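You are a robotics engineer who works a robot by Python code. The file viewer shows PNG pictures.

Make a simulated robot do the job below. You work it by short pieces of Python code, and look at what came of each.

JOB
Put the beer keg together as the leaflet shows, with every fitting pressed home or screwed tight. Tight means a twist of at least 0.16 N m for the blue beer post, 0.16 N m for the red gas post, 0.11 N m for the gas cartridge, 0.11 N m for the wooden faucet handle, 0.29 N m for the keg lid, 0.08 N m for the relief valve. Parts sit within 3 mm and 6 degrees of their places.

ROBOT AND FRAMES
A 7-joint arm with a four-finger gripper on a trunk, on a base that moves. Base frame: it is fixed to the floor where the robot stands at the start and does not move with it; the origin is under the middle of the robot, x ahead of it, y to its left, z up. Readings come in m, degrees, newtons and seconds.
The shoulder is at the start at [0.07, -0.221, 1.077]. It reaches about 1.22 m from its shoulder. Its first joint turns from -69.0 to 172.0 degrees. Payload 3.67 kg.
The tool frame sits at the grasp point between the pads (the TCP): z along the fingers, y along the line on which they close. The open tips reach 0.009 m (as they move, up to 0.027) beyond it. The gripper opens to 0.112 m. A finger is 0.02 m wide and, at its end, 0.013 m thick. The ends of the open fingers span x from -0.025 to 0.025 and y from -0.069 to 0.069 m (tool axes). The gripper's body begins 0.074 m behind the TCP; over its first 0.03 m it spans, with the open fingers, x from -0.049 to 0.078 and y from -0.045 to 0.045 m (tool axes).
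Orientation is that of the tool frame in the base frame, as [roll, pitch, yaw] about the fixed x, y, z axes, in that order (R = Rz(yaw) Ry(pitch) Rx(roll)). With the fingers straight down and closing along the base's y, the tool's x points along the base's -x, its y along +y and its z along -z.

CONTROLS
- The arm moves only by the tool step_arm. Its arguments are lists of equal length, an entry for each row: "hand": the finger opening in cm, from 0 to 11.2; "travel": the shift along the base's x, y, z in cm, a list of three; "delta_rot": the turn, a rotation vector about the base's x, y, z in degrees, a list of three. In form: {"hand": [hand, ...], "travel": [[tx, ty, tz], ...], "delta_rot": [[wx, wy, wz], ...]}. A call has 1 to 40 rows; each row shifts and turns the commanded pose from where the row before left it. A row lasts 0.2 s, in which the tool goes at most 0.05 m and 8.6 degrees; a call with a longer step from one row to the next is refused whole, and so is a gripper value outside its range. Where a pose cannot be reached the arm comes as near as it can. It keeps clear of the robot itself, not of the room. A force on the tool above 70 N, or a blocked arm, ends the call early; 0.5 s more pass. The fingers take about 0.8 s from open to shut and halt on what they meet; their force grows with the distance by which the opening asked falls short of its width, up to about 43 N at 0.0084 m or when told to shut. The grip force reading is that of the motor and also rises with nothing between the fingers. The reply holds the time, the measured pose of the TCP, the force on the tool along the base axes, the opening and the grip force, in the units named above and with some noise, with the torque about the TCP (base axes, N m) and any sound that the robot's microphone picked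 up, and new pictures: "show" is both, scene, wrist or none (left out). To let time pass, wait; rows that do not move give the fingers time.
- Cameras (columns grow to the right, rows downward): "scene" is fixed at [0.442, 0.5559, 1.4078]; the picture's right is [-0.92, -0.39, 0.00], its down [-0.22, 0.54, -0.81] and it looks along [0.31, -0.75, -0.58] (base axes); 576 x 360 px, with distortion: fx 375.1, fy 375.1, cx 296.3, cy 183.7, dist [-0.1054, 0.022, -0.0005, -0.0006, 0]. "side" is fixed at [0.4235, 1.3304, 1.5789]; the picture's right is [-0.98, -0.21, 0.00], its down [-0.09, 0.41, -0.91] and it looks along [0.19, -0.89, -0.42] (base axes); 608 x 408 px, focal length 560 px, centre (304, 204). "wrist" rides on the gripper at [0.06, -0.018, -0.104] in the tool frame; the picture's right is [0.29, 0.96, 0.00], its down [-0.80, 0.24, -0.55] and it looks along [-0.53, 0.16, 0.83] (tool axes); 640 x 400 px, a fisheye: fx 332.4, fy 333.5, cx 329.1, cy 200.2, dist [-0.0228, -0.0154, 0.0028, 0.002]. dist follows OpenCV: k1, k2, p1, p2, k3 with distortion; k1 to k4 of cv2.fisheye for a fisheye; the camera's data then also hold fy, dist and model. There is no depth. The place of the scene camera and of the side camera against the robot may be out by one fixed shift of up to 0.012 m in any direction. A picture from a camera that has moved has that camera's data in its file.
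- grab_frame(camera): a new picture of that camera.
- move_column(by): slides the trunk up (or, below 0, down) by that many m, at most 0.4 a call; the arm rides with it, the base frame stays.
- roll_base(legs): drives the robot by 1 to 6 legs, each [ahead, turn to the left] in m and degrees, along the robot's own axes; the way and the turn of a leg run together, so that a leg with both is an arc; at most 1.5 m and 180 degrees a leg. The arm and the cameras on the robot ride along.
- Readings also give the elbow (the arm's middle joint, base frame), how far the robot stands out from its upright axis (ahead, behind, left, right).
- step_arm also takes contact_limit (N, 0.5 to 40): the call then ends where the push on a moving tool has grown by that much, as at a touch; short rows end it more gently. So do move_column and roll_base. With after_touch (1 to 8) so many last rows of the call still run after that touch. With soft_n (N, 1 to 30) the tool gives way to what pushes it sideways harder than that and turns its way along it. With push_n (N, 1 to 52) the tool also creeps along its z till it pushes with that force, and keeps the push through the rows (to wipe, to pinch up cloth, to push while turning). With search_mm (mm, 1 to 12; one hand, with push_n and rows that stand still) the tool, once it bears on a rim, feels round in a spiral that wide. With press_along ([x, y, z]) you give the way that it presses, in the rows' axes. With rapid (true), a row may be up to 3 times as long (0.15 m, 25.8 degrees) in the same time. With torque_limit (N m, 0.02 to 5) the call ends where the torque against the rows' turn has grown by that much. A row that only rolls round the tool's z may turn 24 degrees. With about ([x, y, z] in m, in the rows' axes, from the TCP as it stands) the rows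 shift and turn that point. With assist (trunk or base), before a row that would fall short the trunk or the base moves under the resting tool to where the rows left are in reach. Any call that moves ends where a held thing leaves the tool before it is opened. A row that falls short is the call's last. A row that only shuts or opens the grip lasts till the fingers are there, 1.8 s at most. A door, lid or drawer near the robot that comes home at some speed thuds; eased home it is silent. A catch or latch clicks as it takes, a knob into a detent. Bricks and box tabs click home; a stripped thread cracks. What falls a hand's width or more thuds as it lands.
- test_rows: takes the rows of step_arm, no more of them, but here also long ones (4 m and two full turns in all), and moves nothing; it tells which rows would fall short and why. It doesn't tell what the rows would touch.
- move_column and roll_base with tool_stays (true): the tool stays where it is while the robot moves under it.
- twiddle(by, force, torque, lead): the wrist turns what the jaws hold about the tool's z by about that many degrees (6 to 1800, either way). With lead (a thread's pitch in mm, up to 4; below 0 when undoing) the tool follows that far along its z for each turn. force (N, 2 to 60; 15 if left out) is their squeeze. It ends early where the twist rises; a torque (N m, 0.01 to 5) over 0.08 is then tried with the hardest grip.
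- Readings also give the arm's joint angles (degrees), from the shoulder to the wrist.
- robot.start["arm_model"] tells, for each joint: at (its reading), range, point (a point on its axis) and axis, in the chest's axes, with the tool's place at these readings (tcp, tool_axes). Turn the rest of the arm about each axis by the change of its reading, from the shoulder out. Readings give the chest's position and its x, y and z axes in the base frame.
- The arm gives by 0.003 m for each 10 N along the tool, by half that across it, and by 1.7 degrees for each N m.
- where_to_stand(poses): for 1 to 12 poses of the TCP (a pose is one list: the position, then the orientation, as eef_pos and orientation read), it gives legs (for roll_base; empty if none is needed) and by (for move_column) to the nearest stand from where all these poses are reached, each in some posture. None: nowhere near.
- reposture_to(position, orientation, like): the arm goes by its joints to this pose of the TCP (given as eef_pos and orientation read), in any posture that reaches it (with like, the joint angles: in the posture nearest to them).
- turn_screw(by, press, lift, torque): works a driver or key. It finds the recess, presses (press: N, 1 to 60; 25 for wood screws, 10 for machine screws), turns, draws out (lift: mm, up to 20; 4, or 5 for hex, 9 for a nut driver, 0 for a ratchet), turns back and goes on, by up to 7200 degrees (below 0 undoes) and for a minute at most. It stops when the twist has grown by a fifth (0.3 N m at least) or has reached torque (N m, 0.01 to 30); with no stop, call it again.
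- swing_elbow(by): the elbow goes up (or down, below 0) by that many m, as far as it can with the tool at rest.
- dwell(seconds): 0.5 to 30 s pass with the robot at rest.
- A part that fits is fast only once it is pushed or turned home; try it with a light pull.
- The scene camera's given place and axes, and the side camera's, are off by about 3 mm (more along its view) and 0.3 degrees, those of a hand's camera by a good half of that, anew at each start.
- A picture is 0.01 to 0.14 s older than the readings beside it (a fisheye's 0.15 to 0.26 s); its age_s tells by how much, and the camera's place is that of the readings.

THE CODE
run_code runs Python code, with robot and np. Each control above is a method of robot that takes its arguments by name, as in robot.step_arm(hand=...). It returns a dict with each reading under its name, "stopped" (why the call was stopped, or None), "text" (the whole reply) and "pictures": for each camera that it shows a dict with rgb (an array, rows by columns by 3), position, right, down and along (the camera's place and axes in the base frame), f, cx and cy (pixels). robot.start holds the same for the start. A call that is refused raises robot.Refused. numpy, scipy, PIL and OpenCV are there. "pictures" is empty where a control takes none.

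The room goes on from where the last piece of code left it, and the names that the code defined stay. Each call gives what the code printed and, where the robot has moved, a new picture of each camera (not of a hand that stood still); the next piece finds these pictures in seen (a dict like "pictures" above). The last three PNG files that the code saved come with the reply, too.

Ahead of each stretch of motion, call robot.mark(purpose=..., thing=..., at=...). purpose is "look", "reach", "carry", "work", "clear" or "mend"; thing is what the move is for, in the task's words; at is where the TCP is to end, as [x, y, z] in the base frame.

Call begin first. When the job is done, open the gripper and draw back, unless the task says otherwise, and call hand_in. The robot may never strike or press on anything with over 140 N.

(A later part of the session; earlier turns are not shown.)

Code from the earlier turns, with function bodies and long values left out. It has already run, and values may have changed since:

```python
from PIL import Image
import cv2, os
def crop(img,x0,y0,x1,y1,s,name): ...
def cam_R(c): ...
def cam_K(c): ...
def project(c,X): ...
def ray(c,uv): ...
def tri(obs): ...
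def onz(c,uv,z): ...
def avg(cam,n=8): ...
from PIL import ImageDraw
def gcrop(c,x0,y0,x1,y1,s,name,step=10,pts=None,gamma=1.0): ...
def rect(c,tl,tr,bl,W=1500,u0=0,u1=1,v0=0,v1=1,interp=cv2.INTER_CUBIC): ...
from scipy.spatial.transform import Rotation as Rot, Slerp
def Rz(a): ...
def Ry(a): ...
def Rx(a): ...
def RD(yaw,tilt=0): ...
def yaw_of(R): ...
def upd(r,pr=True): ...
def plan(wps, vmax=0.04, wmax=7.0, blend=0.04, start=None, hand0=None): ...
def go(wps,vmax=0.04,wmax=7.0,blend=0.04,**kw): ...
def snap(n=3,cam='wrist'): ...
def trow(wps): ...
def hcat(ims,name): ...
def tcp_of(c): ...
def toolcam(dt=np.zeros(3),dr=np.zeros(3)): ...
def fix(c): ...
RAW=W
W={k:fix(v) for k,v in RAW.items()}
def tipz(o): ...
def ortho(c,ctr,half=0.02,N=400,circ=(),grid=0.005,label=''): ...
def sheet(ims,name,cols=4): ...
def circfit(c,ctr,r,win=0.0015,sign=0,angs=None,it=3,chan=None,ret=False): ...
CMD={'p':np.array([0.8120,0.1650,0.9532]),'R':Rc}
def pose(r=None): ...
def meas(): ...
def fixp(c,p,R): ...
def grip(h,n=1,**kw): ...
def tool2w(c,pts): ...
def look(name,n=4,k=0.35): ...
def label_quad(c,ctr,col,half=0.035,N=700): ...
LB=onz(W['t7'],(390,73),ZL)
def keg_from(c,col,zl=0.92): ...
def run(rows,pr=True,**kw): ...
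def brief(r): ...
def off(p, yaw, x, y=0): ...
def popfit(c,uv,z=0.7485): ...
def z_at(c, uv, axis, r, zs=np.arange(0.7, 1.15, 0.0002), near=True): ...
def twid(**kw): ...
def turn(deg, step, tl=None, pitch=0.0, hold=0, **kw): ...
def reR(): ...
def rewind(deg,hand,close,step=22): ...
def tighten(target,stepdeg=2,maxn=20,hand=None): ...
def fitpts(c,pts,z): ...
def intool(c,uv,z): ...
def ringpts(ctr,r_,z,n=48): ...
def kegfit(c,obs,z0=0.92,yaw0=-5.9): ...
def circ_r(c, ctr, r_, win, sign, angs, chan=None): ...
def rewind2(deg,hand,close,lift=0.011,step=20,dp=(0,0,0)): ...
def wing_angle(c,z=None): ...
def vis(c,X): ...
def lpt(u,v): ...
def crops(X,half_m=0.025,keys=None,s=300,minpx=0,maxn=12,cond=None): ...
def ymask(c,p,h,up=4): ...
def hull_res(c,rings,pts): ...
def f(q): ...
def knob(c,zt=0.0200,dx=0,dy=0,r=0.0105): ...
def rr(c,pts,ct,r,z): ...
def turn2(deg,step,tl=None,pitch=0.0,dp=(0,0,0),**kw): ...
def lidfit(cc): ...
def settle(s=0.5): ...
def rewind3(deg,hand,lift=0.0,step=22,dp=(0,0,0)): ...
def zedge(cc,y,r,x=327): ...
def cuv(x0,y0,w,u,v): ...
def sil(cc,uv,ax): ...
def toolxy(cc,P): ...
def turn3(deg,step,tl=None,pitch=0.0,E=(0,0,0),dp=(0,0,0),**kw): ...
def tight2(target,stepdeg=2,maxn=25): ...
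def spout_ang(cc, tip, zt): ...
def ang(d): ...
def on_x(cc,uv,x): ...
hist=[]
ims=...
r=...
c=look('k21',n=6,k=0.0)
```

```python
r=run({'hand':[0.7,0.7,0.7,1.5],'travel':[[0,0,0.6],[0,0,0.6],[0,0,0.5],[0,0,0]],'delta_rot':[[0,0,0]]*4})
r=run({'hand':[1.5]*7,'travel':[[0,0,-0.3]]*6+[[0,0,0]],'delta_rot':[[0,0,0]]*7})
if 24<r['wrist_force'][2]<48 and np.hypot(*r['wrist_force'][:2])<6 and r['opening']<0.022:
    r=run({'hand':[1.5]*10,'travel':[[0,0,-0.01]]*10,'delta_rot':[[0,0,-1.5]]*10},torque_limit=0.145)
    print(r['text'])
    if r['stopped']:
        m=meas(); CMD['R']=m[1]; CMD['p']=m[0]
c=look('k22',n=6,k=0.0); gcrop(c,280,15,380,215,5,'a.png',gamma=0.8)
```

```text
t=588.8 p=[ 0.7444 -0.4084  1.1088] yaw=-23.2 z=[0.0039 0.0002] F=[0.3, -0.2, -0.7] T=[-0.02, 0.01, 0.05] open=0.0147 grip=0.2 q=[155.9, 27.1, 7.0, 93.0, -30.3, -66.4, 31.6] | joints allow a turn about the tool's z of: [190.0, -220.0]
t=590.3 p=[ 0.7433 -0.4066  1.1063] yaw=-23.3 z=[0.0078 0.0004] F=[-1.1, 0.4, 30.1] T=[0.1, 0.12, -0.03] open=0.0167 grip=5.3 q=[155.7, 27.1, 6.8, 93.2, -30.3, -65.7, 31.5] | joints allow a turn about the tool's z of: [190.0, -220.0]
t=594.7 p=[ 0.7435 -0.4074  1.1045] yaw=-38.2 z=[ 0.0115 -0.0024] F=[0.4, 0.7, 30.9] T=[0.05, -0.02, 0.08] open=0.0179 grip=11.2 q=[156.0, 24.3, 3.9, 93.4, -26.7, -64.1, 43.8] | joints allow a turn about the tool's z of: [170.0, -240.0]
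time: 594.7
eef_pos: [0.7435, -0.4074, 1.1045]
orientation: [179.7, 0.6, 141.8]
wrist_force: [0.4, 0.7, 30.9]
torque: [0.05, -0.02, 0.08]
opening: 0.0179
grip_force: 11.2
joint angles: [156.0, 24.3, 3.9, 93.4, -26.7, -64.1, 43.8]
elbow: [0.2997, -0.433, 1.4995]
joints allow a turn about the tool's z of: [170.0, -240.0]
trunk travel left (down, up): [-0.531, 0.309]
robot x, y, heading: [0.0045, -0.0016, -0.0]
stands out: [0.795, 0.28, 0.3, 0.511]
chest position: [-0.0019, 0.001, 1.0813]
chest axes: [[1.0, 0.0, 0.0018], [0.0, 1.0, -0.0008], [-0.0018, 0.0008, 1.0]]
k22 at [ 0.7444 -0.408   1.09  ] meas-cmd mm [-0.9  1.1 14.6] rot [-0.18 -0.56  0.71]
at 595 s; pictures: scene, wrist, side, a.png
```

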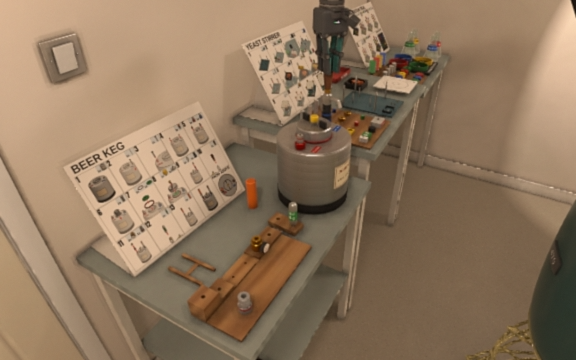

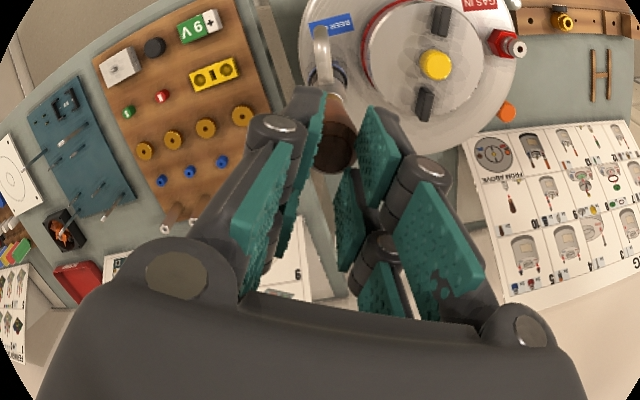

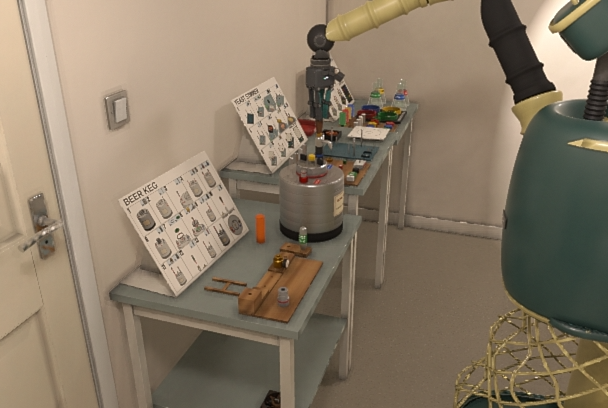

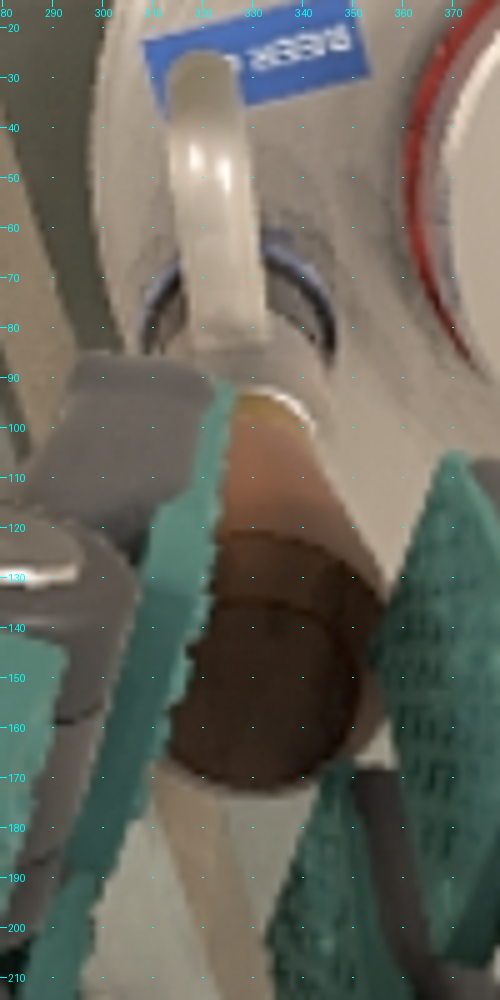

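```python
def spout_dir(k,zt,ret=False):
    cc=fixp(RAW[k],np.array([0.7444,-0.408,zt]),RAW[k]['meas'][1])
    # ortho view at the spout's height; find its two edges at several radii
    N=500; half=0.025; ctr=np.array([0.7444-0.027,-0.408+0.003,1.0044])
    im=ortho(cc,ctr,half=half,N=N,grid=0,label=k)
    return im
ims=[spout_dir(k,z) for k,z in (('k19',1.084),('k20',1.108),('k21',1.1072),('k22',1.1045))]
for im in ims:
    d=ImageDraw.Draw(im)
    for a in (-5.7,): 
        for off_ in (-50,50): d.line([250+off_-np.tan(np.radians(a))*250,0,250+off_+np.tan(np.radians(a))*250,500],fill=(0,255,255))
sheet(ims,'a.png',cols=4)
```

```text
at 595 s; pictures: none, as the robot has not moved
```

View /workdir/runs/start0/a.png

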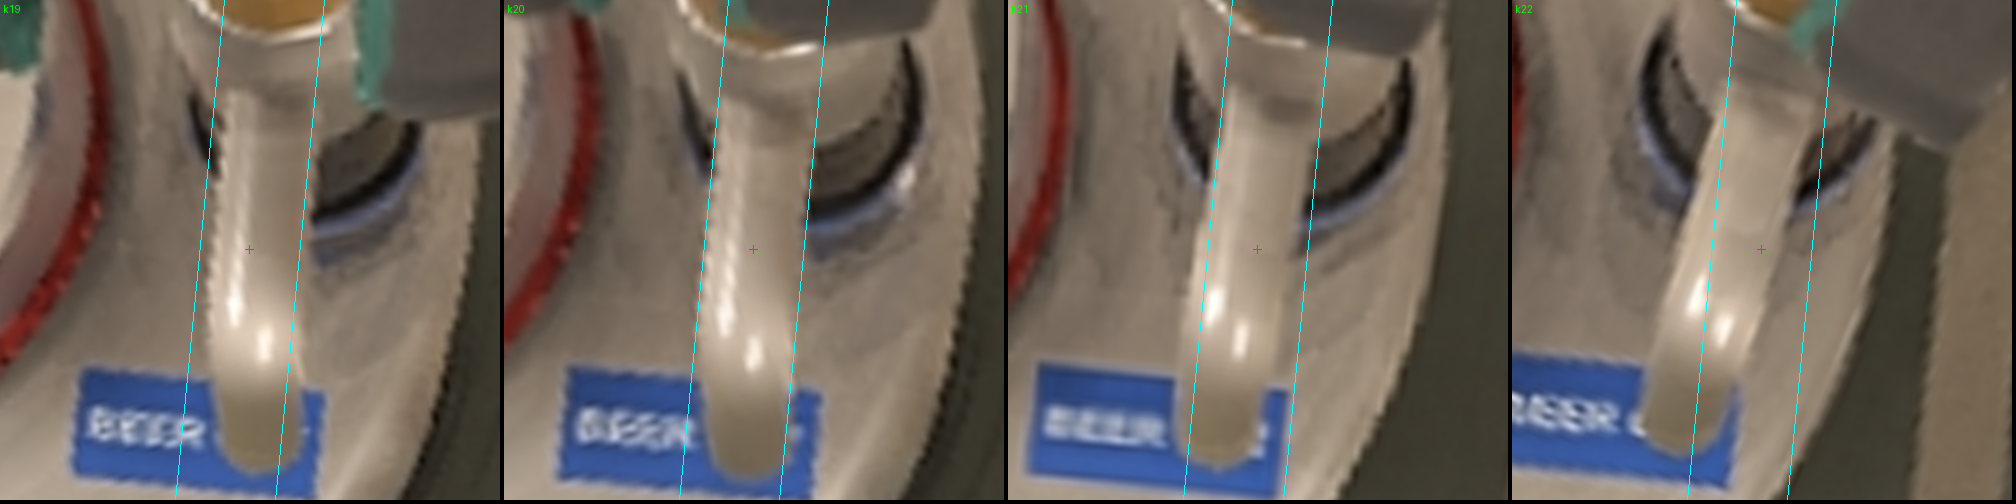

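```python
r=run({'hand':[1.5]*5,'travel':[[0,0,-0.25]]*3+[[0,0,0]]*2,'delta_rot':[[0,0,0.15]]+[[0,0,0]]*4})
c=look('k23',n=10,k=0.0)
if 35<r['wrist_force'][2]<52 and np.hypot(*r['wrist_force'][:2])<6 and r['opening']<0.022:
    r=run({'hand':[1.5]*10,'travel':[[0,0,-0.01]]*10,'delta_rot':[[0,0,-1.5]]*10},torque_limit=0.145)
    print(r['text'])
    if r['stopped']:
        m=meas(); CMD['R']=m[1]; CMD['p']=m[0]
c=look('k24',n=10,k=0.0)
ims=[]
for k in ('k23','k24'):
    a=W[k]['rgb'][90:180,300:365].astype(float); g=a[...,0]; g=g/(cv2.GaussianBlur(g,(0,0),3)+1)-1; g=np.clip(128+g*900,0,255).astype(np.uint8)
    ims.append(Image.fromarray(g).convert('RGB').resize((65*6,90*6),Image.BICUBIC))
ims+=[spout_dir(k,1.103) for k in ('k23','k24')]
hcat(ims,'a.png')
```

```text
t=595.8 p=[ 0.7423 -0.4049  1.104 ] yaw=-38.4 z=[ 0.0123 -0.0098] F=[-0.6, -1.0, 46.3] T=[-0.09, 0.01, 0.01] open=0.0179 grip=10.7 q=[155.9, 24.0, 3.8, 93.6, -26.7, -63.7, 44.0] | mean force: [-0.01, -0.7, 45.6] | joints allow a turn about the tool's z of: [170.0, -240.0]
k23 at [ 0.7444 -0.408   1.0825] meas-cmd mm [-2.1  2.9 21.5] rot [-0.51 -0.73  0.35]
t=597.3 p=[ 0.7467 -0.4055  1.1063] yaw=-42.2 z=[ 0.0163 -0.0054] F=[-0.5, 0.0, 6.0] T=[-0.05, 0.0, 0.0] open=0.0156 grip=2.2 q=[156.3, 23.0, 2.8, 93.4, -25.3, -63.4, 46.7] | joints allow a turn about the tool's z of: [170.0, -240.0] | stopped in row 4: the torque grew by the amount asked; the commanded pose is now the measured one
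  rebased [ 0.7459 -0.4062  1.1056] meas [ 0.7459 -0.4062  1.1056]
time: 597.3
eef_pos: [0.7467, -0.4055, 1.1063]
orientation: [179.6, 0.9, 137.8]
wrist_force: [-0.5, 0.0, 6.0]
torque: [-0.05, 0.0, 0.0]
opening: 0.0156
grip_force: 2.2
joint angles: [156.3, 23.0, 2.8, 93.4, -25.3, -63.4, 46.7]
elbow: [0.2978, -0.4234, 1.5083]
joints allow a turn about the tool's z of: [170.0, -240.0]
trunk travel left (down, up): [-0.531, 0.309]
robot x, y, heading: [0.0046, -0.0016, -0.0]
stands out: [0.795, 0.28, 0.3, 0.5]
chest position: [-0.0006, -0.0011, 1.0819]
chest axes: [[1.0, 0.0, 0.0007], [0.0, 1.0, 0.0001], [-0.0007, -0.0001, 1.0]]
stopped in row 4: the torque grew by the amount asked; the commanded pose is now the measured one
k24 at [ 0.7459 -0.4062  1.1056] meas-cmd mm [0. 0. 0.] rot [0. 0. 0.]
at 597 s; pictures: scene, wrist, side, a.png
```

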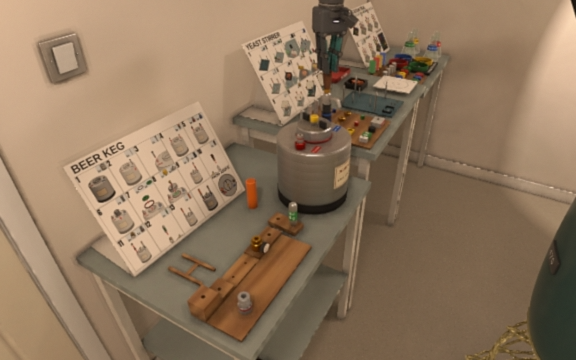

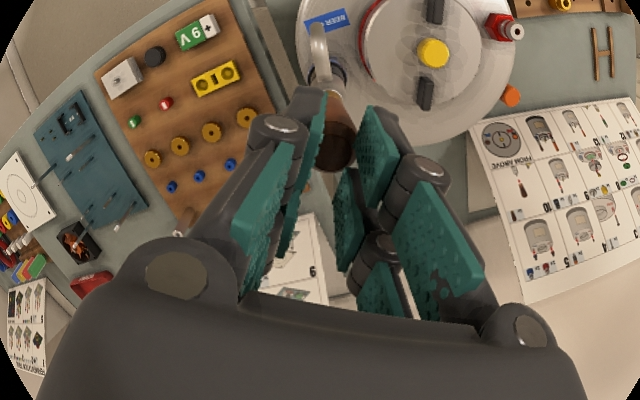

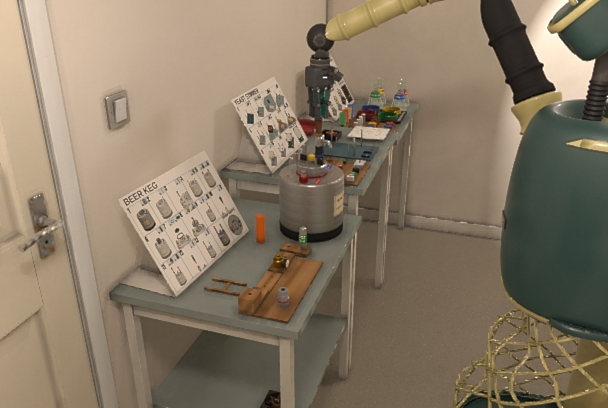

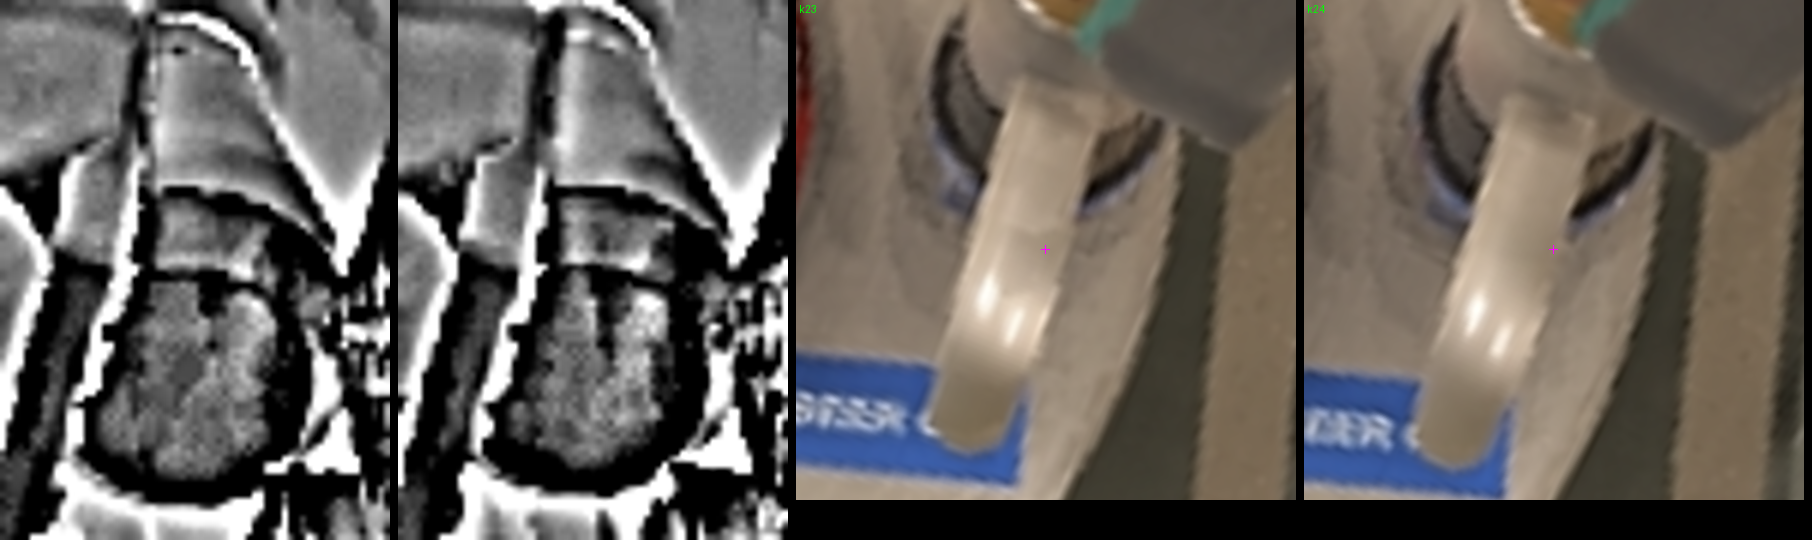

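```python
robot.mark(purpose="mend",thing="wooden faucet handle",at=[0.7444,-0.408,1.082])
m=meas(); CMD['p']=m[0]-[0,0,0.002]; CMD['R']=m[1]
go([(CMD['p']+[0,0,0.007],CMD['R'],1.5)],vmax=0.006,pr=False)
grip(3.3,pr=False)
go([((0.7444,-0.408,1.105),RD(-22),3.3),((0.7444,-0.408,1.082),RD(-13.5),3.3)],vmax=0.012,wmax=8,blend=0.004)
settle()
c=look('k25',n=6,k=0.3); gcrop(c,280,15,380,215,5,'a.png',gamma=0.8)
print(circfit(c,(0.7444,-0.408,1.0824),0.0086,win=0.002)); print(label_quad(c,LB,'b'))
```

```text
t=600.9 p=[ 0.7445 -0.4071  1.0823] yaw=-13.5 z=[ 0.0034 -0.0008] F=[0.5, 0.0, -0.3] T=[-0.01, -0.02, 0.02] open=0.0327 grip=0.1 q=[154.4, 28.9, 8.2, 94.5, -33.0, -64.7, 23.8] | joints allow a turn about the tool's z of: [200.0, -210.0]
t=601.4 p=[ 0.7446 -0.4072  1.0824] yaw=-13.5 z=[ 0.0034 -0.0008] F=[-0.8, -0.2, -0.3] T=[-0.03, -0.01, 0.01] open=0.0327 grip=0.1 q=[154.5, 28.8, 8.2, 94.5, -33.0, -64.7, 23.9] | mean force: [-0.23, -0.04, 0.02]
k25 at [ 0.7445 -0.408   1.082 ] meas-cmd mm [0.4 0.2 0.1] rot [ 0.02 -0.11 -0.02]
(array([ 0.7454, -0.4074,  1.0824]), np.float64(0.008934224032442687), 0.24518587720967577, 72)
(array([ 0.7054, -0.3902,  0.92  ]), np.float64(-5.682583093695171), array([16.1004, 36.0399]), np.float64(0.09543099683652877))
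at 601 s; pictures: scene, wrist, side, a.png
```

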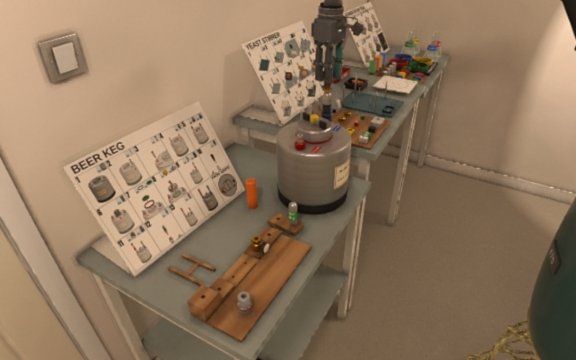

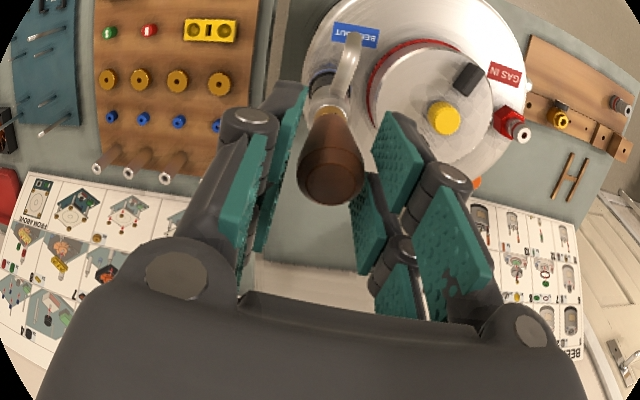

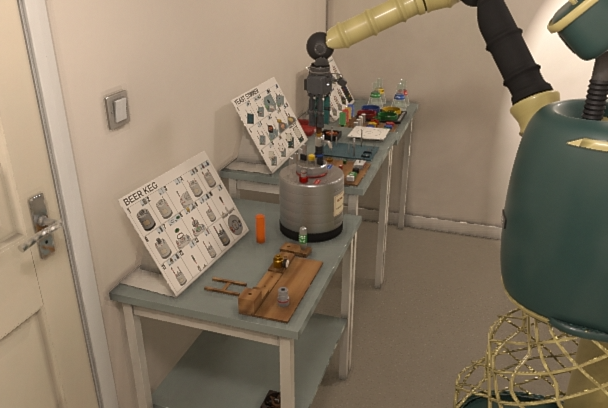

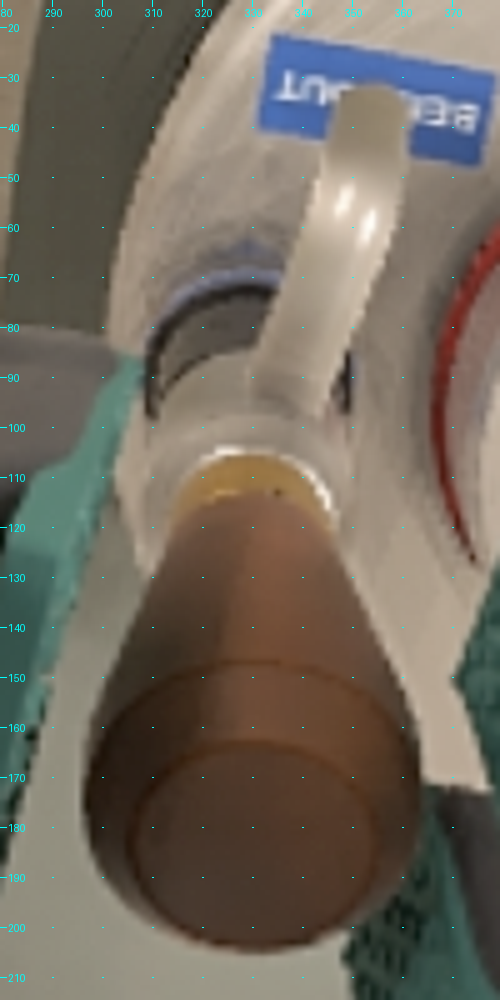

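```python
r=run({'hand':[1.0,1.0],'travel':[[0.02,0.02,0],[0,0,0]],'delta_rot':[[0,0,0]]*2})
NCx=np.array([0.7527,-0.3265]); wa=np.radians(-27.6); u=np.array([np.cos(wa),np.sin(wa)]); v=np.array([-np.sin(wa),np.cos(wa)])
WA=NCx+0.074*u-0.012*v; print(WA)
robot.mark(purpose="mend",thing="wooden faucet handle",at=[*WA,1.061])
p=CMD['p'].copy()
go([((p[0],p[1],1.112),RD(-13.5),None),((*WA,1.112),RD(-25),None),((*WA,1.079),RD(-25),None)],vmax=0.02,blend=0.012)
settle()
c=look('k26',n=6,k=0.3); Image.fromarray(c['rgb']).resize((1280,800),Image.BICUBIC).save('b.png')
pts=[np.r_[NCx+a*u+b*v,0.974] for a in np.linspace(0.0225,0.045,6) for b in (-0.0035,0.0035)]
gcrop(c,290,0,400,130,7,'a.png',gamma=0.8,pts=project(c,np.array(pts)),step=5)
```

```text
t=602.1 p=[ 0.7446 -0.4072  1.0822] yaw=-13.5 z=[ 0.0051 -0.0012] F=[0.8, -0.5, 1.8] T=[-0.06, -0.01, -0.01] open=0.0237 grip=42.6 q=[154.5, 28.8, 8.1, 94.5, -33.0, -64.6, 23.9] | joints allow a turn about the tool's z of: [200.0, -210.0]
[ 0.8127 -0.3714]
t=604.4 p=[ 0.8121 -0.3721  1.0777] yaw=-25.0 z=[-0.0015 -0.0032] F=[1.0, -0.2, -1.2] T=[-0.04, 0.01, -0.01] open=0.0237 grip=42.6 q=[146.9, 22.7, 10.1, 84.8, -27.1, -66.0, 33.0] | joints allow a turn about the tool's z of: [180.0, -230.0]
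t=604.9 p=[ 0.812  -0.372   1.0779] yaw=-25.0 z=[-0.0015 -0.0032] F=[0.0, 0.8, -1.4] T=[0.02, 0.0, -0.01] open=0.0237 grip=43.5 q=[146.9, 22.7, 10.1, 84.8, -27.1, -66.0, 33.0] | mean force: [0.27, -0.02, -1.29]
k26 at [ 0.8126 -0.3714  1.0786] meas-cmd mm [-0.4  0.  -1.2] rot [-0.13  0.12 -0.01]
at 605 s; pictures: scene, wrist, side, b.png, a.png
```

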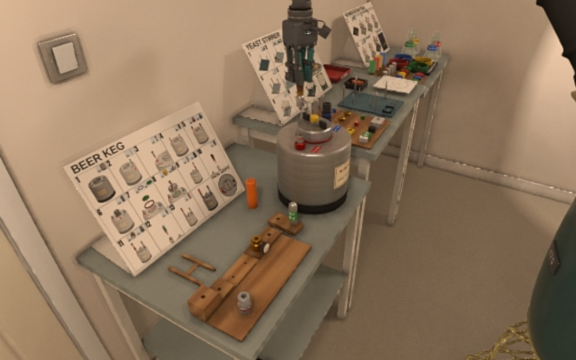

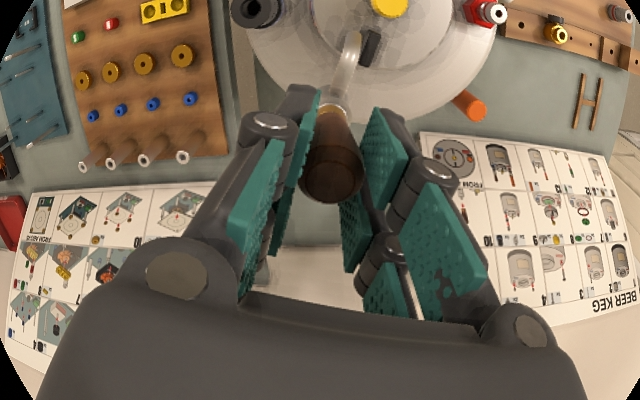

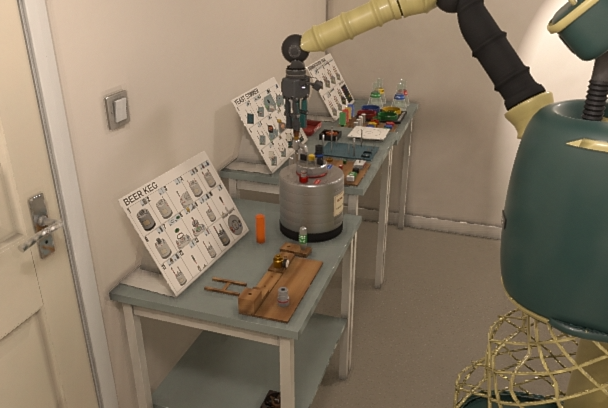

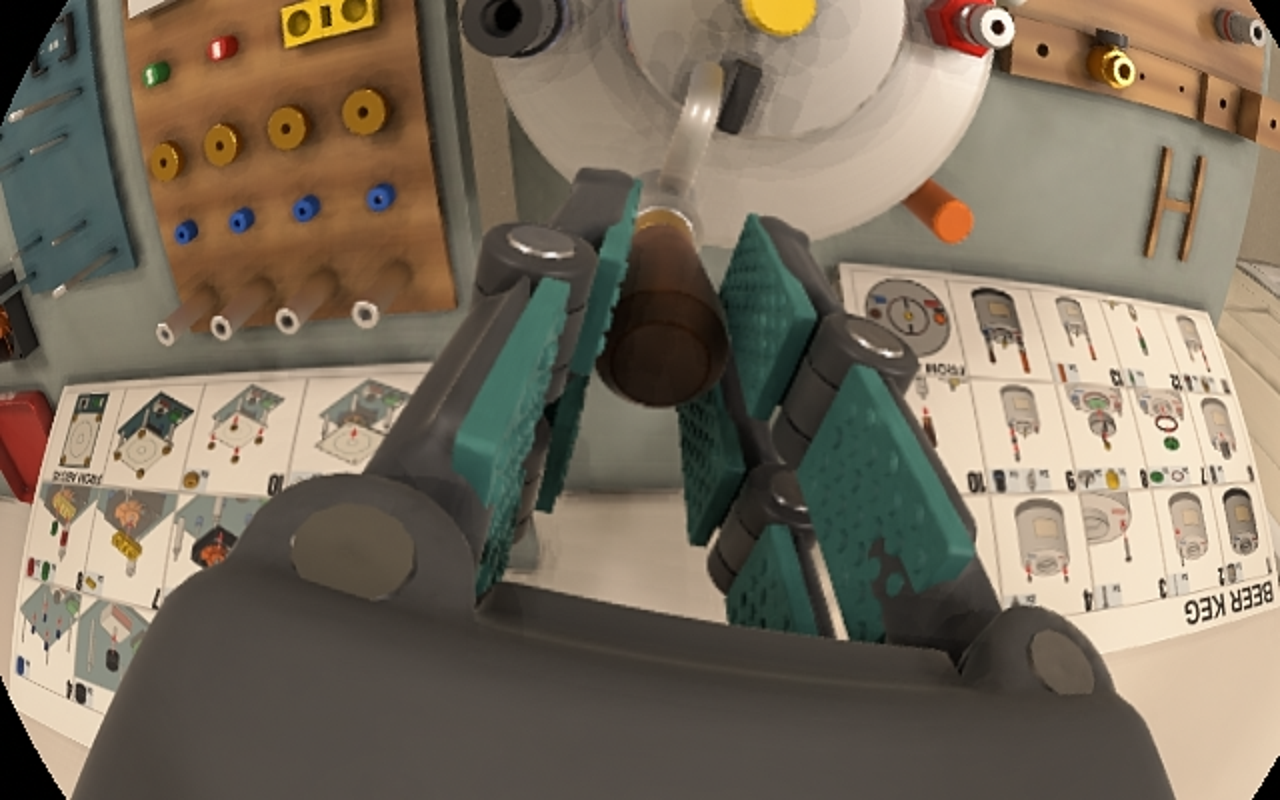

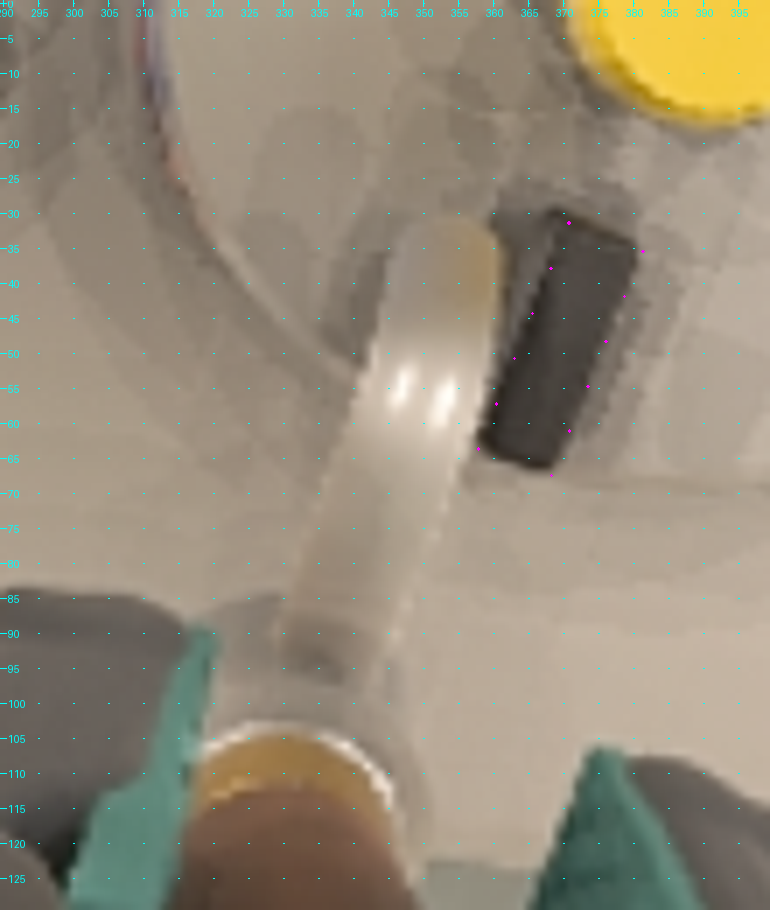

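```python
r=go([((*WA,1.0605),RD(-25),None)],vmax=0.005,contact_limit=3)
if not r['stopped']:
    robot.mark(purpose="work",thing="wooden faucet handle",at=[*WA,1.0605])
    r=run({'hand':[1.0]*18,'travel':[[0,0,0]]*18,'delta_rot':[[0,0,-1.3]]*18},torque_limit=0.15)
    print(r['text'])
    if r['stopped']:
        m=meas(); CMD['R']=m[1]; CMD['p']=m[0]
c=look('k27',n=6,k=0.0)
hcat([gcrop(W[k],290,0,400,215,5,None,gamma=0.8) for k in ('k26','k27')],'a.png')
```

```text
t=606.3 p=[ 0.8124 -0.3708  1.0619] yaw=-25.0 z=[-0.0015 -0.0032] F=[-0.3, -0.1, -1.0] T=[-0.03, 0.0, 0.01] open=0.0237 grip=42.7 q=[146.2, 22.7, 9.8, 85.6, -27.2, -64.4, 33.1] | joints allow a turn about the tool's z of: [180.0, -230.0]
t=610.5 p=[ 0.8119 -0.3721  1.0595] yaw=-38.2 z=[-0.004  -0.0079] F=[0.2, -1.2, -1.3] T=[-0.1, 0.03, 0.03] open=0.0231 grip=43.1 q=[146.5, 20.5, 7.2, 85.8, -24.2, -63.4, 44.3] | joints allow a turn about the tool's z of: [170.0, -240.0] | stopped in row 11: the torque grew by the amount asked; the commanded pose is now the measured one
  rebased [ 0.8114 -0.3716  1.0597] meas [ 0.8114 -0.3716  1.0597]
time: 610.5
eef_pos: [0.8119, -0.3721, 1.0595]
orientation: [-179.5, 0.1, 141.8]
wrist_force: [0.2, -1.2, -1.3]
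torque: [-0.1, 0.03, 0.03]
opening: 0.0231
grip_force: 43.1
joint angles: [146.5, 20.5, 7.2, 85.8, -24.2, -63.4, 44.3]
elbow: [0.3687, -0.3989, 1.47]
joints allow a turn about the tool's z of: [170.0, -240.0]
trunk travel left (down, up): [-0.53, 0.31]
robot x, y, heading: [0.0045, -0.0016, -0.0]
stands out: [0.867, 0.28, 0.3, 0.478]
chest position: [0.0011, 0.0, 1.0822]
chest axes: [[1.0, 0.0001, -0.0002], [-0.0001, 1.0, 0.0007], [0.0002, -0.0007, 1.0]]
stopped in row 11: the torque grew by the amount asked; the commanded pose is now the measured one
k27 at [ 0.8114 -0.3716  1.0597] meas-cmd mm [0. 0. 0.] rot [0. 0. 0.]
at 610 s; pictures: scene, wrist, side, a.png
```

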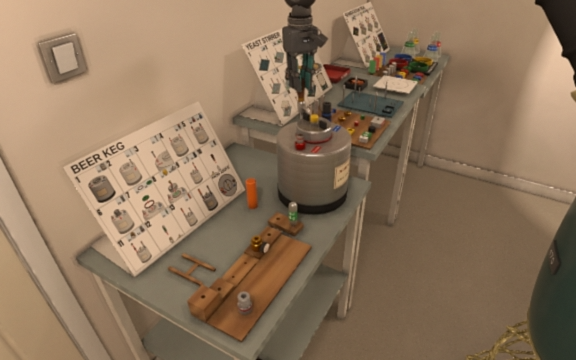

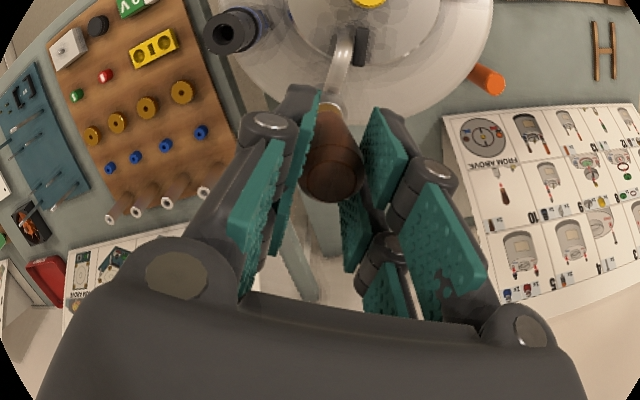

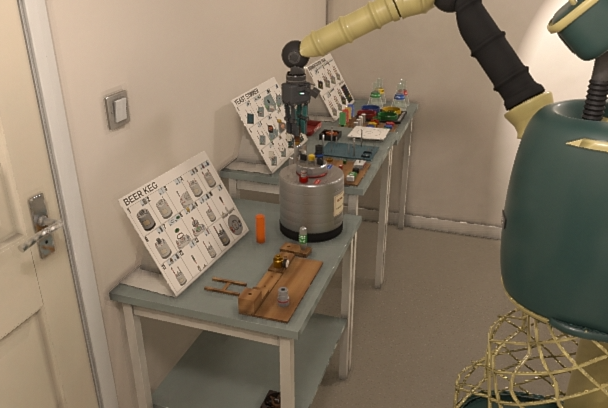

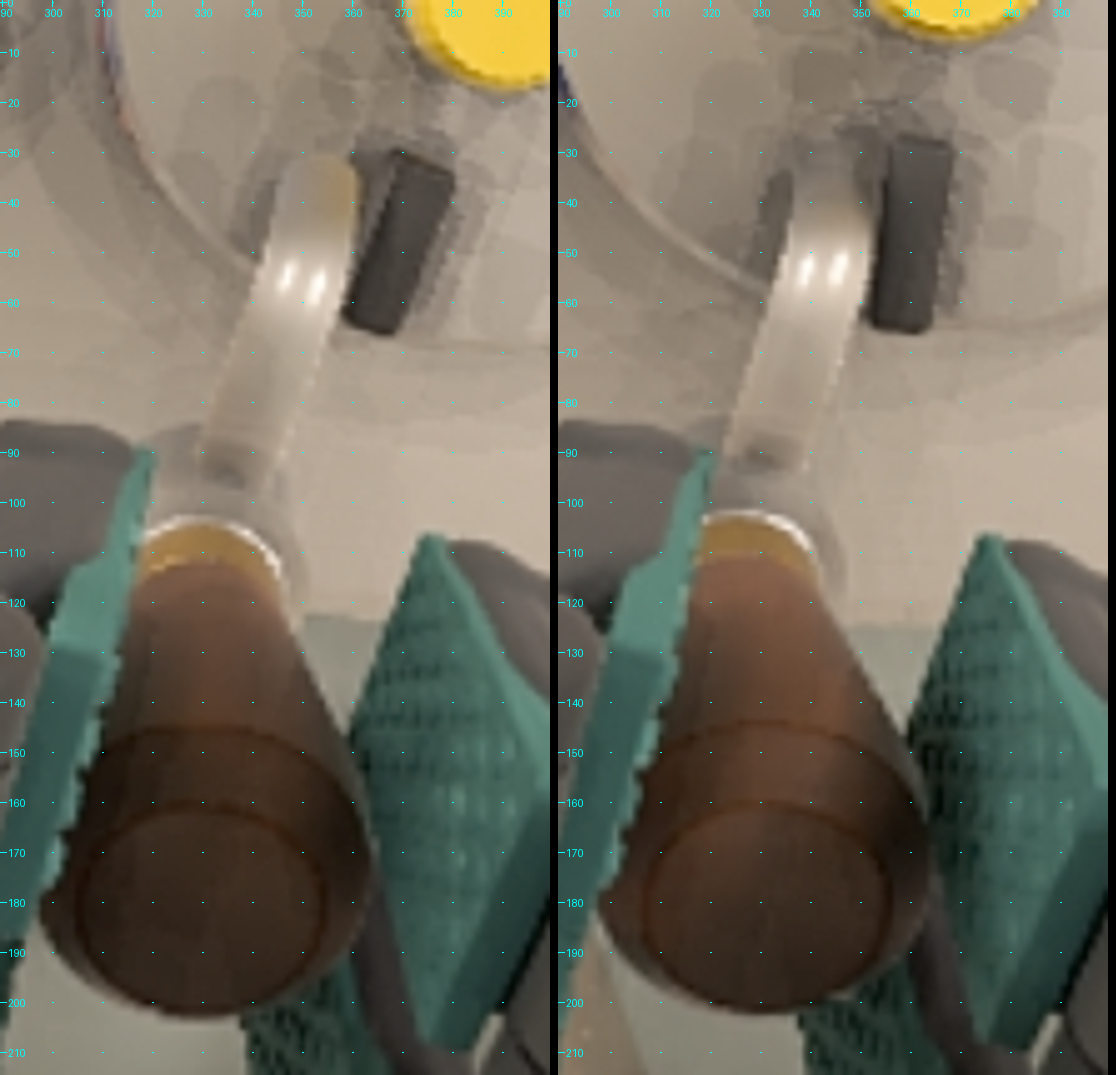

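```python
robot.mark(purpose="carry",thing="faucet",at=[0.7444,-0.408,1.082])
p=CMD['p'].copy()
go([((p[0]-0.001,p[1]-0.002,1.075),RD(-32),None),((p[0]-0.001,p[1]-0.002,1.115),RD(-27),None),((0.7444,-0.4065,1.115),RD(-6.2),None),((0.7444,-0.4065,1.101),RD(-6.2),None)],vmax=0.02,blend=0.012)
settle()
c=look('k28',n=8,k=0.3)
def inhand(cc):
    a0=yaw_of(cc['R'])+180+16.7; P=cc['P']
    top=circfit(cc,(*P[:2],P[2]+0.0015),0.0089,win=0.002)
    return top
for k in ('k26','k28'):
    cc=W[k]; t=inhand(cc); print(k,toolxy(cc,t[0]),t[1:])
hcat([gcrop(W[k],300,20,370,135,9,None,gamma=0.7,step=5) for k in ('k26','k28')],'a.png')
print(keg_from(c,'b'))
```

```text
t=612.7 p=[ 0.7469 -0.4054  1.1016] yaw=-6.3 z=[0.0004 0.0035] F=[0.3, 0.9, -1.2] T=[0.01, -0.03, 0.01] open=0.0231 grip=42.1 q=[155.0, 29.8, 10.1, 93.2, -34.0, -67.6, 17.4] | joints allow a turn about the tool's z of: [200.0, -210.0]
t=613.2 p=[ 0.747  -0.4055  1.1016] yaw=-6.3 z=[0.0004 0.0035] F=[0.1, -0.1, -0.5] T=[0.03, 0.0, 0.03] open=0.0231 grip=42.7 q=[155.1, 29.8, 10.1, 93.2, -34.0, -67.6, 17.4] | mean force: [0.48, 0.08, -0.88]
k28 at [ 0.7447 -0.4065  1.1012] meas-cmd mm [1.1 0.  0.5] rot [ 0.18  0.02 -0.11]
k26 [ 0.39 -0.29 -1.5 ] (np.float64(0.008681077850901152), 0.17101340759437428, 68)
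k28 [ 0.99  0.54 -1.5 ] (np.float64(0.00883300760152284), 0.25342393112467826, 70)
 label b [ 0.7046 -0.3898  0.92  ] -5.74 [16.14 36.04] 0.069 -> stud [ 0.7428 -0.4085  0.9325]
[ 0.7428 -0.4085  0.9325]
at 613 s; pictures: scene, wrist, side, a.png
```

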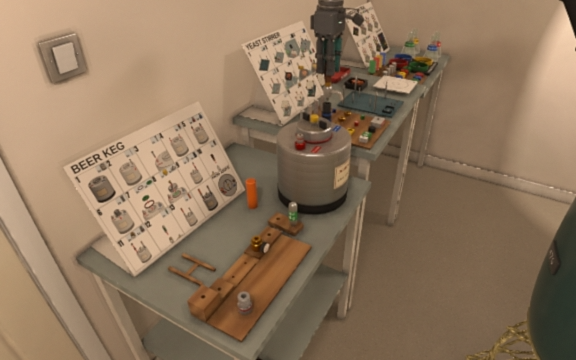

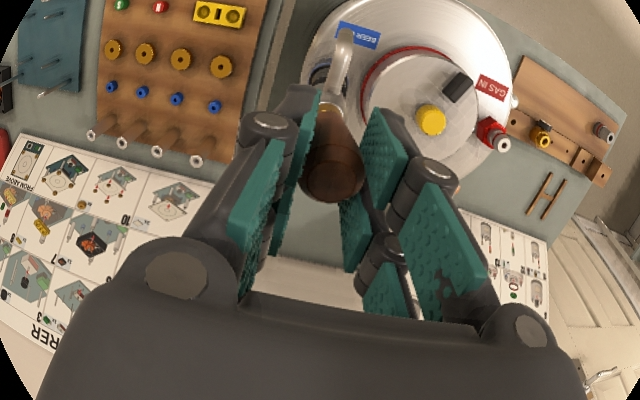

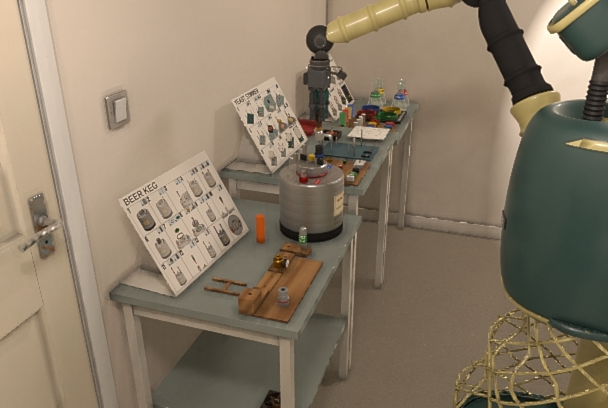

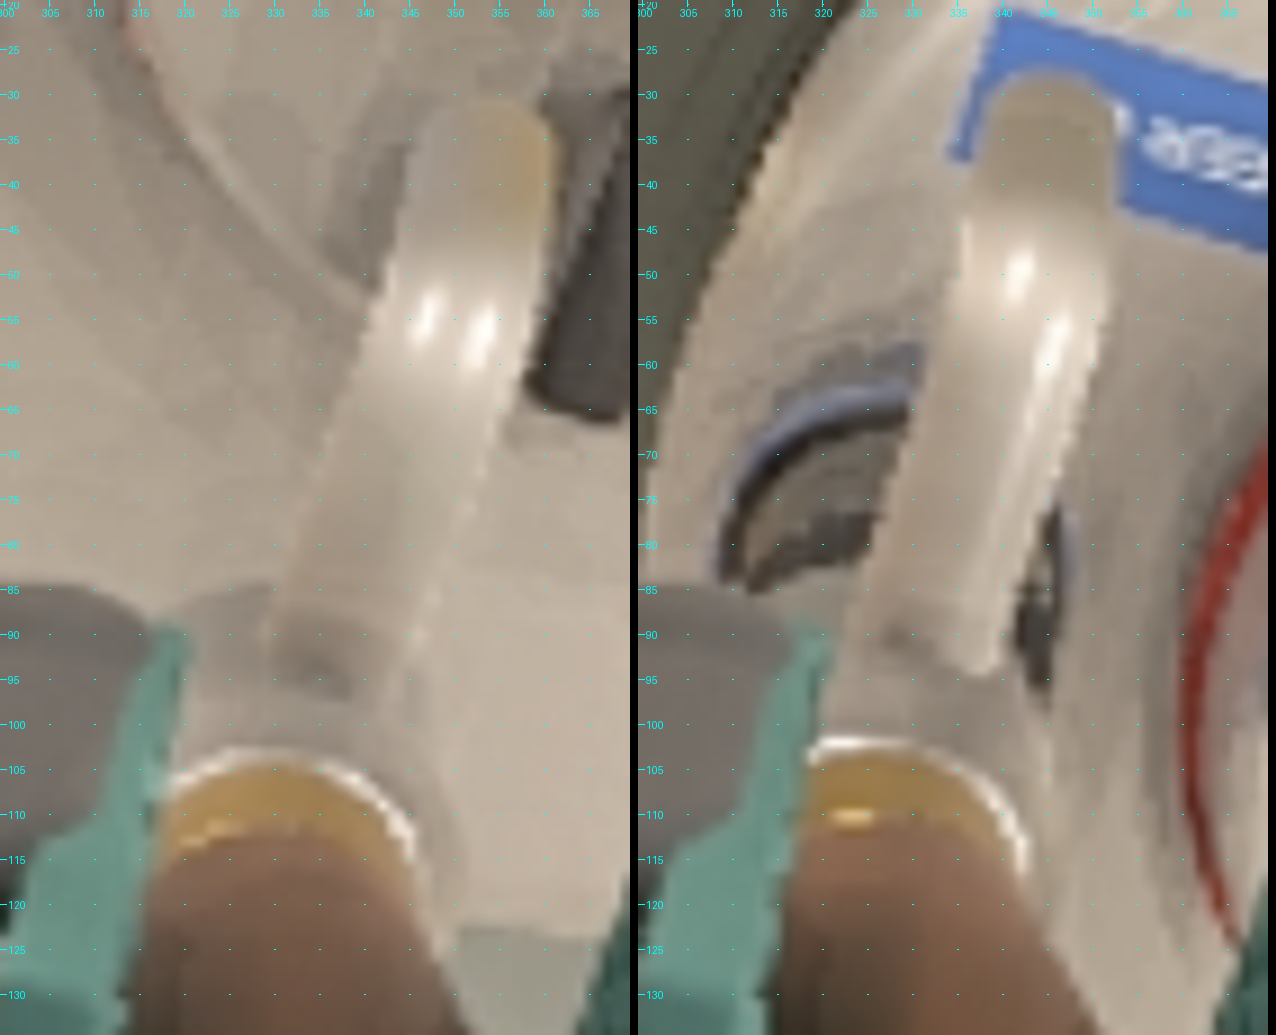

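```python
a=np.array([0.003,-0.049,1.0]); a/=np.linalg.norm(a)
Rc=Rot.align_vectors([[0,0,1.0]],[a])[0].as_matrix()
piv=np.array([0.0003,0,0.012]); HO=np.array([0.7437,-0.4077])
def RT(yaw): return RD(yaw)@Rc
Rg=RT(-5.0); T=np.r_[HO,0]-Rg@piv
go([((T[0],T[1],1.098),Rg,None)],vmax=0.004,wmax=1.5); settle()
c=look('k29',n=8,k=0.0)
zb=c['P'][2]-0.0965
pts=np.vstack([project(c,np.array(ringpts(HO,0.0123,0.9855,48))),project(c,np.array(ringpts(HO,0.009,zb+0.0325,48))),project(c,np.array(ringpts(HO,0.0117,zb,48)))])
gcrop(c,295,15,370,130,9,'a.png',gamma=0.7,step=5,pts=pts)
print(keg_from(c,'b'))
```

```text
t=614.5 p=[ 0.7444 -0.4088  1.0988] yaw=-5.3 z=[0.0066 0.052 ] F=[1.0, -0.1, -1.7] T=[0.01, 0.01, -0.02] open=0.0231 grip=42.6 q=[155.0, 31.8, 10.7, 93.2, -33.1, -67.4, 15.6] | joints allow a turn about the tool's z of: [210.0, -210.0]
t=615.0 p=[ 0.7446 -0.4084  1.0987] yaw=-5.2 z=[0.0063 0.0502] F=[-0.3, 0.1, -1.9] T=[0.02, 0.0, 0.02] open=0.0231 grip=42.6 q=[155.0, 31.8, 10.7, 93.2, -33.1, -67.4, 15.7] | mean force: [-0.34, 0.06, -0.9]
k29 at [ 0.7439 -0.4083  1.098 ] meas-cmd mm [0.9 0.1 0.4] rot [ 0.12  0.11 -0.24]
 label b [ 0.7048 -0.3905  0.92  ] -5.75 [16.09 35.97] 0.116 -> stud [ 0.743  -0.4092  0.9325]
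[ 0.743  -0.4092  0.9325]
at 615 s; pictures: scene, wrist, side, a.png
```

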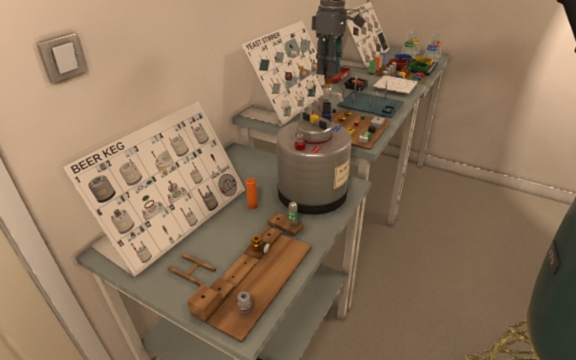

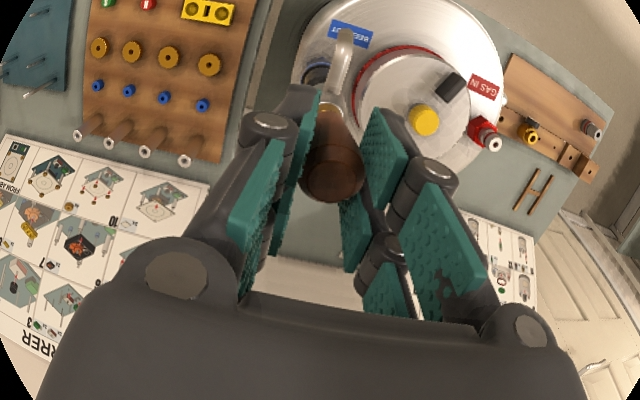

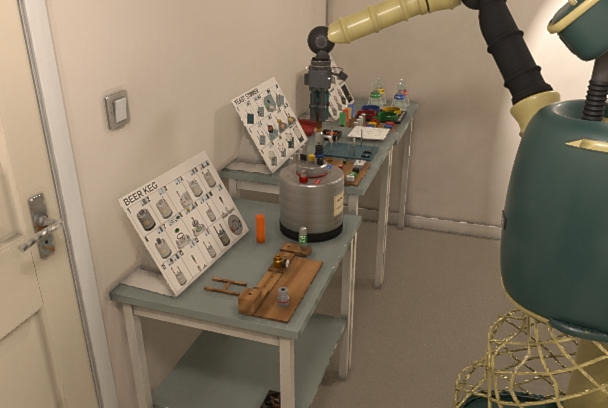

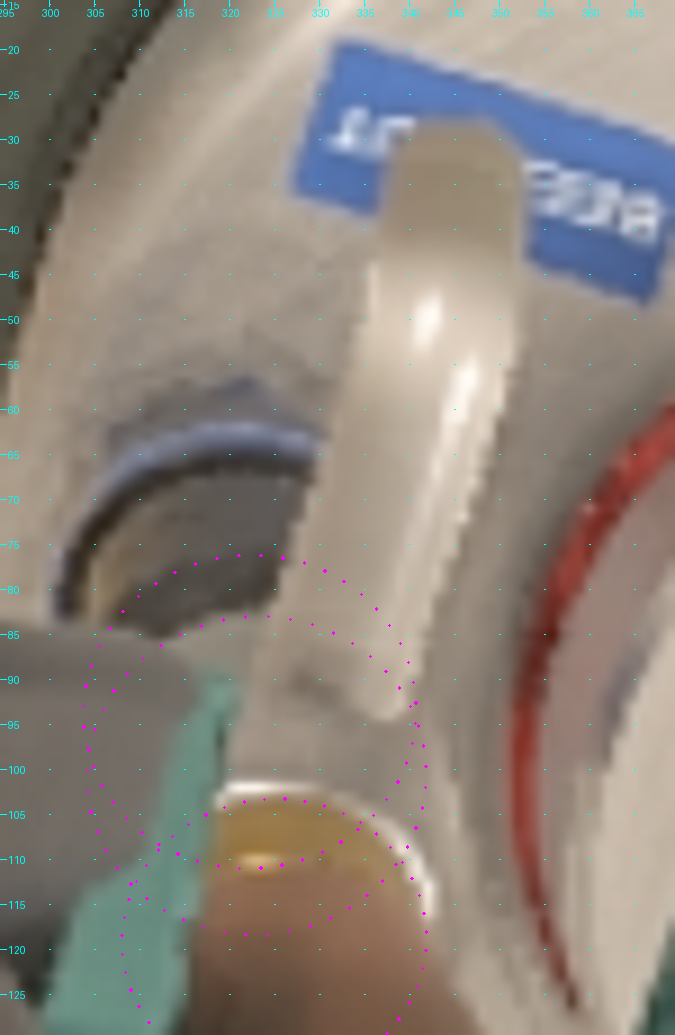

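```python
sp=ang(onz(c,(345,35),zb+0.002)-np.r_[HO,0]); sp2=ang(onz(c,(349.5,62),zb+0.019)-onz(c,(341,88),zb+0.019)); print(sp,sp2)
spm=(sp%360); yw=-5.0+(174.3-spm); print(yw)
Rg=RT(yw); HO2=HO+[-0.0002,-0.0003]; T=np.r_[HO2,0]-Rg@piv
r=go([((T[0],T[1],1.075),Rg,None)],vmax=0.004,contact_limit=5)
c=look('k30',n=6,k=0.0); gcrop(c,295,15,370,130,7,'a.png',gamma=0.7,step=5)
```

```text
174.64243873885172 175.2156362222592
-5.342438738851712
t=617.0 p=[ 0.7441 -0.4085  1.0817] yaw=-5.2 z=[0.0095 0.0464] F=[1.2, -1.7, -0.8] T=[-0.07, -0.09, -0.01] open=0.0231 grip=42.7 q=[154.5, 31.8, 10.1, 94.3, -33.5, -65.5, 15.8] | joints allow a turn about the tool's z of: [210.0, -210.0] | stopped in row 7: the force on the tool changed by as much as was asked; the commanded pose now lies on the row's line, as far along as the tool got
  rebased [ 0.7438 -0.4085  1.0818] meas [ 0.7444 -0.4086  1.0818]
k30 at [ 0.7438 -0.4085  1.0818] meas-cmd mm [ 0.7 -0.1 -0. ] rot [-0.01 -0.09  0.11]
at 617 s; pictures: scene, wrist, side, a.png
```

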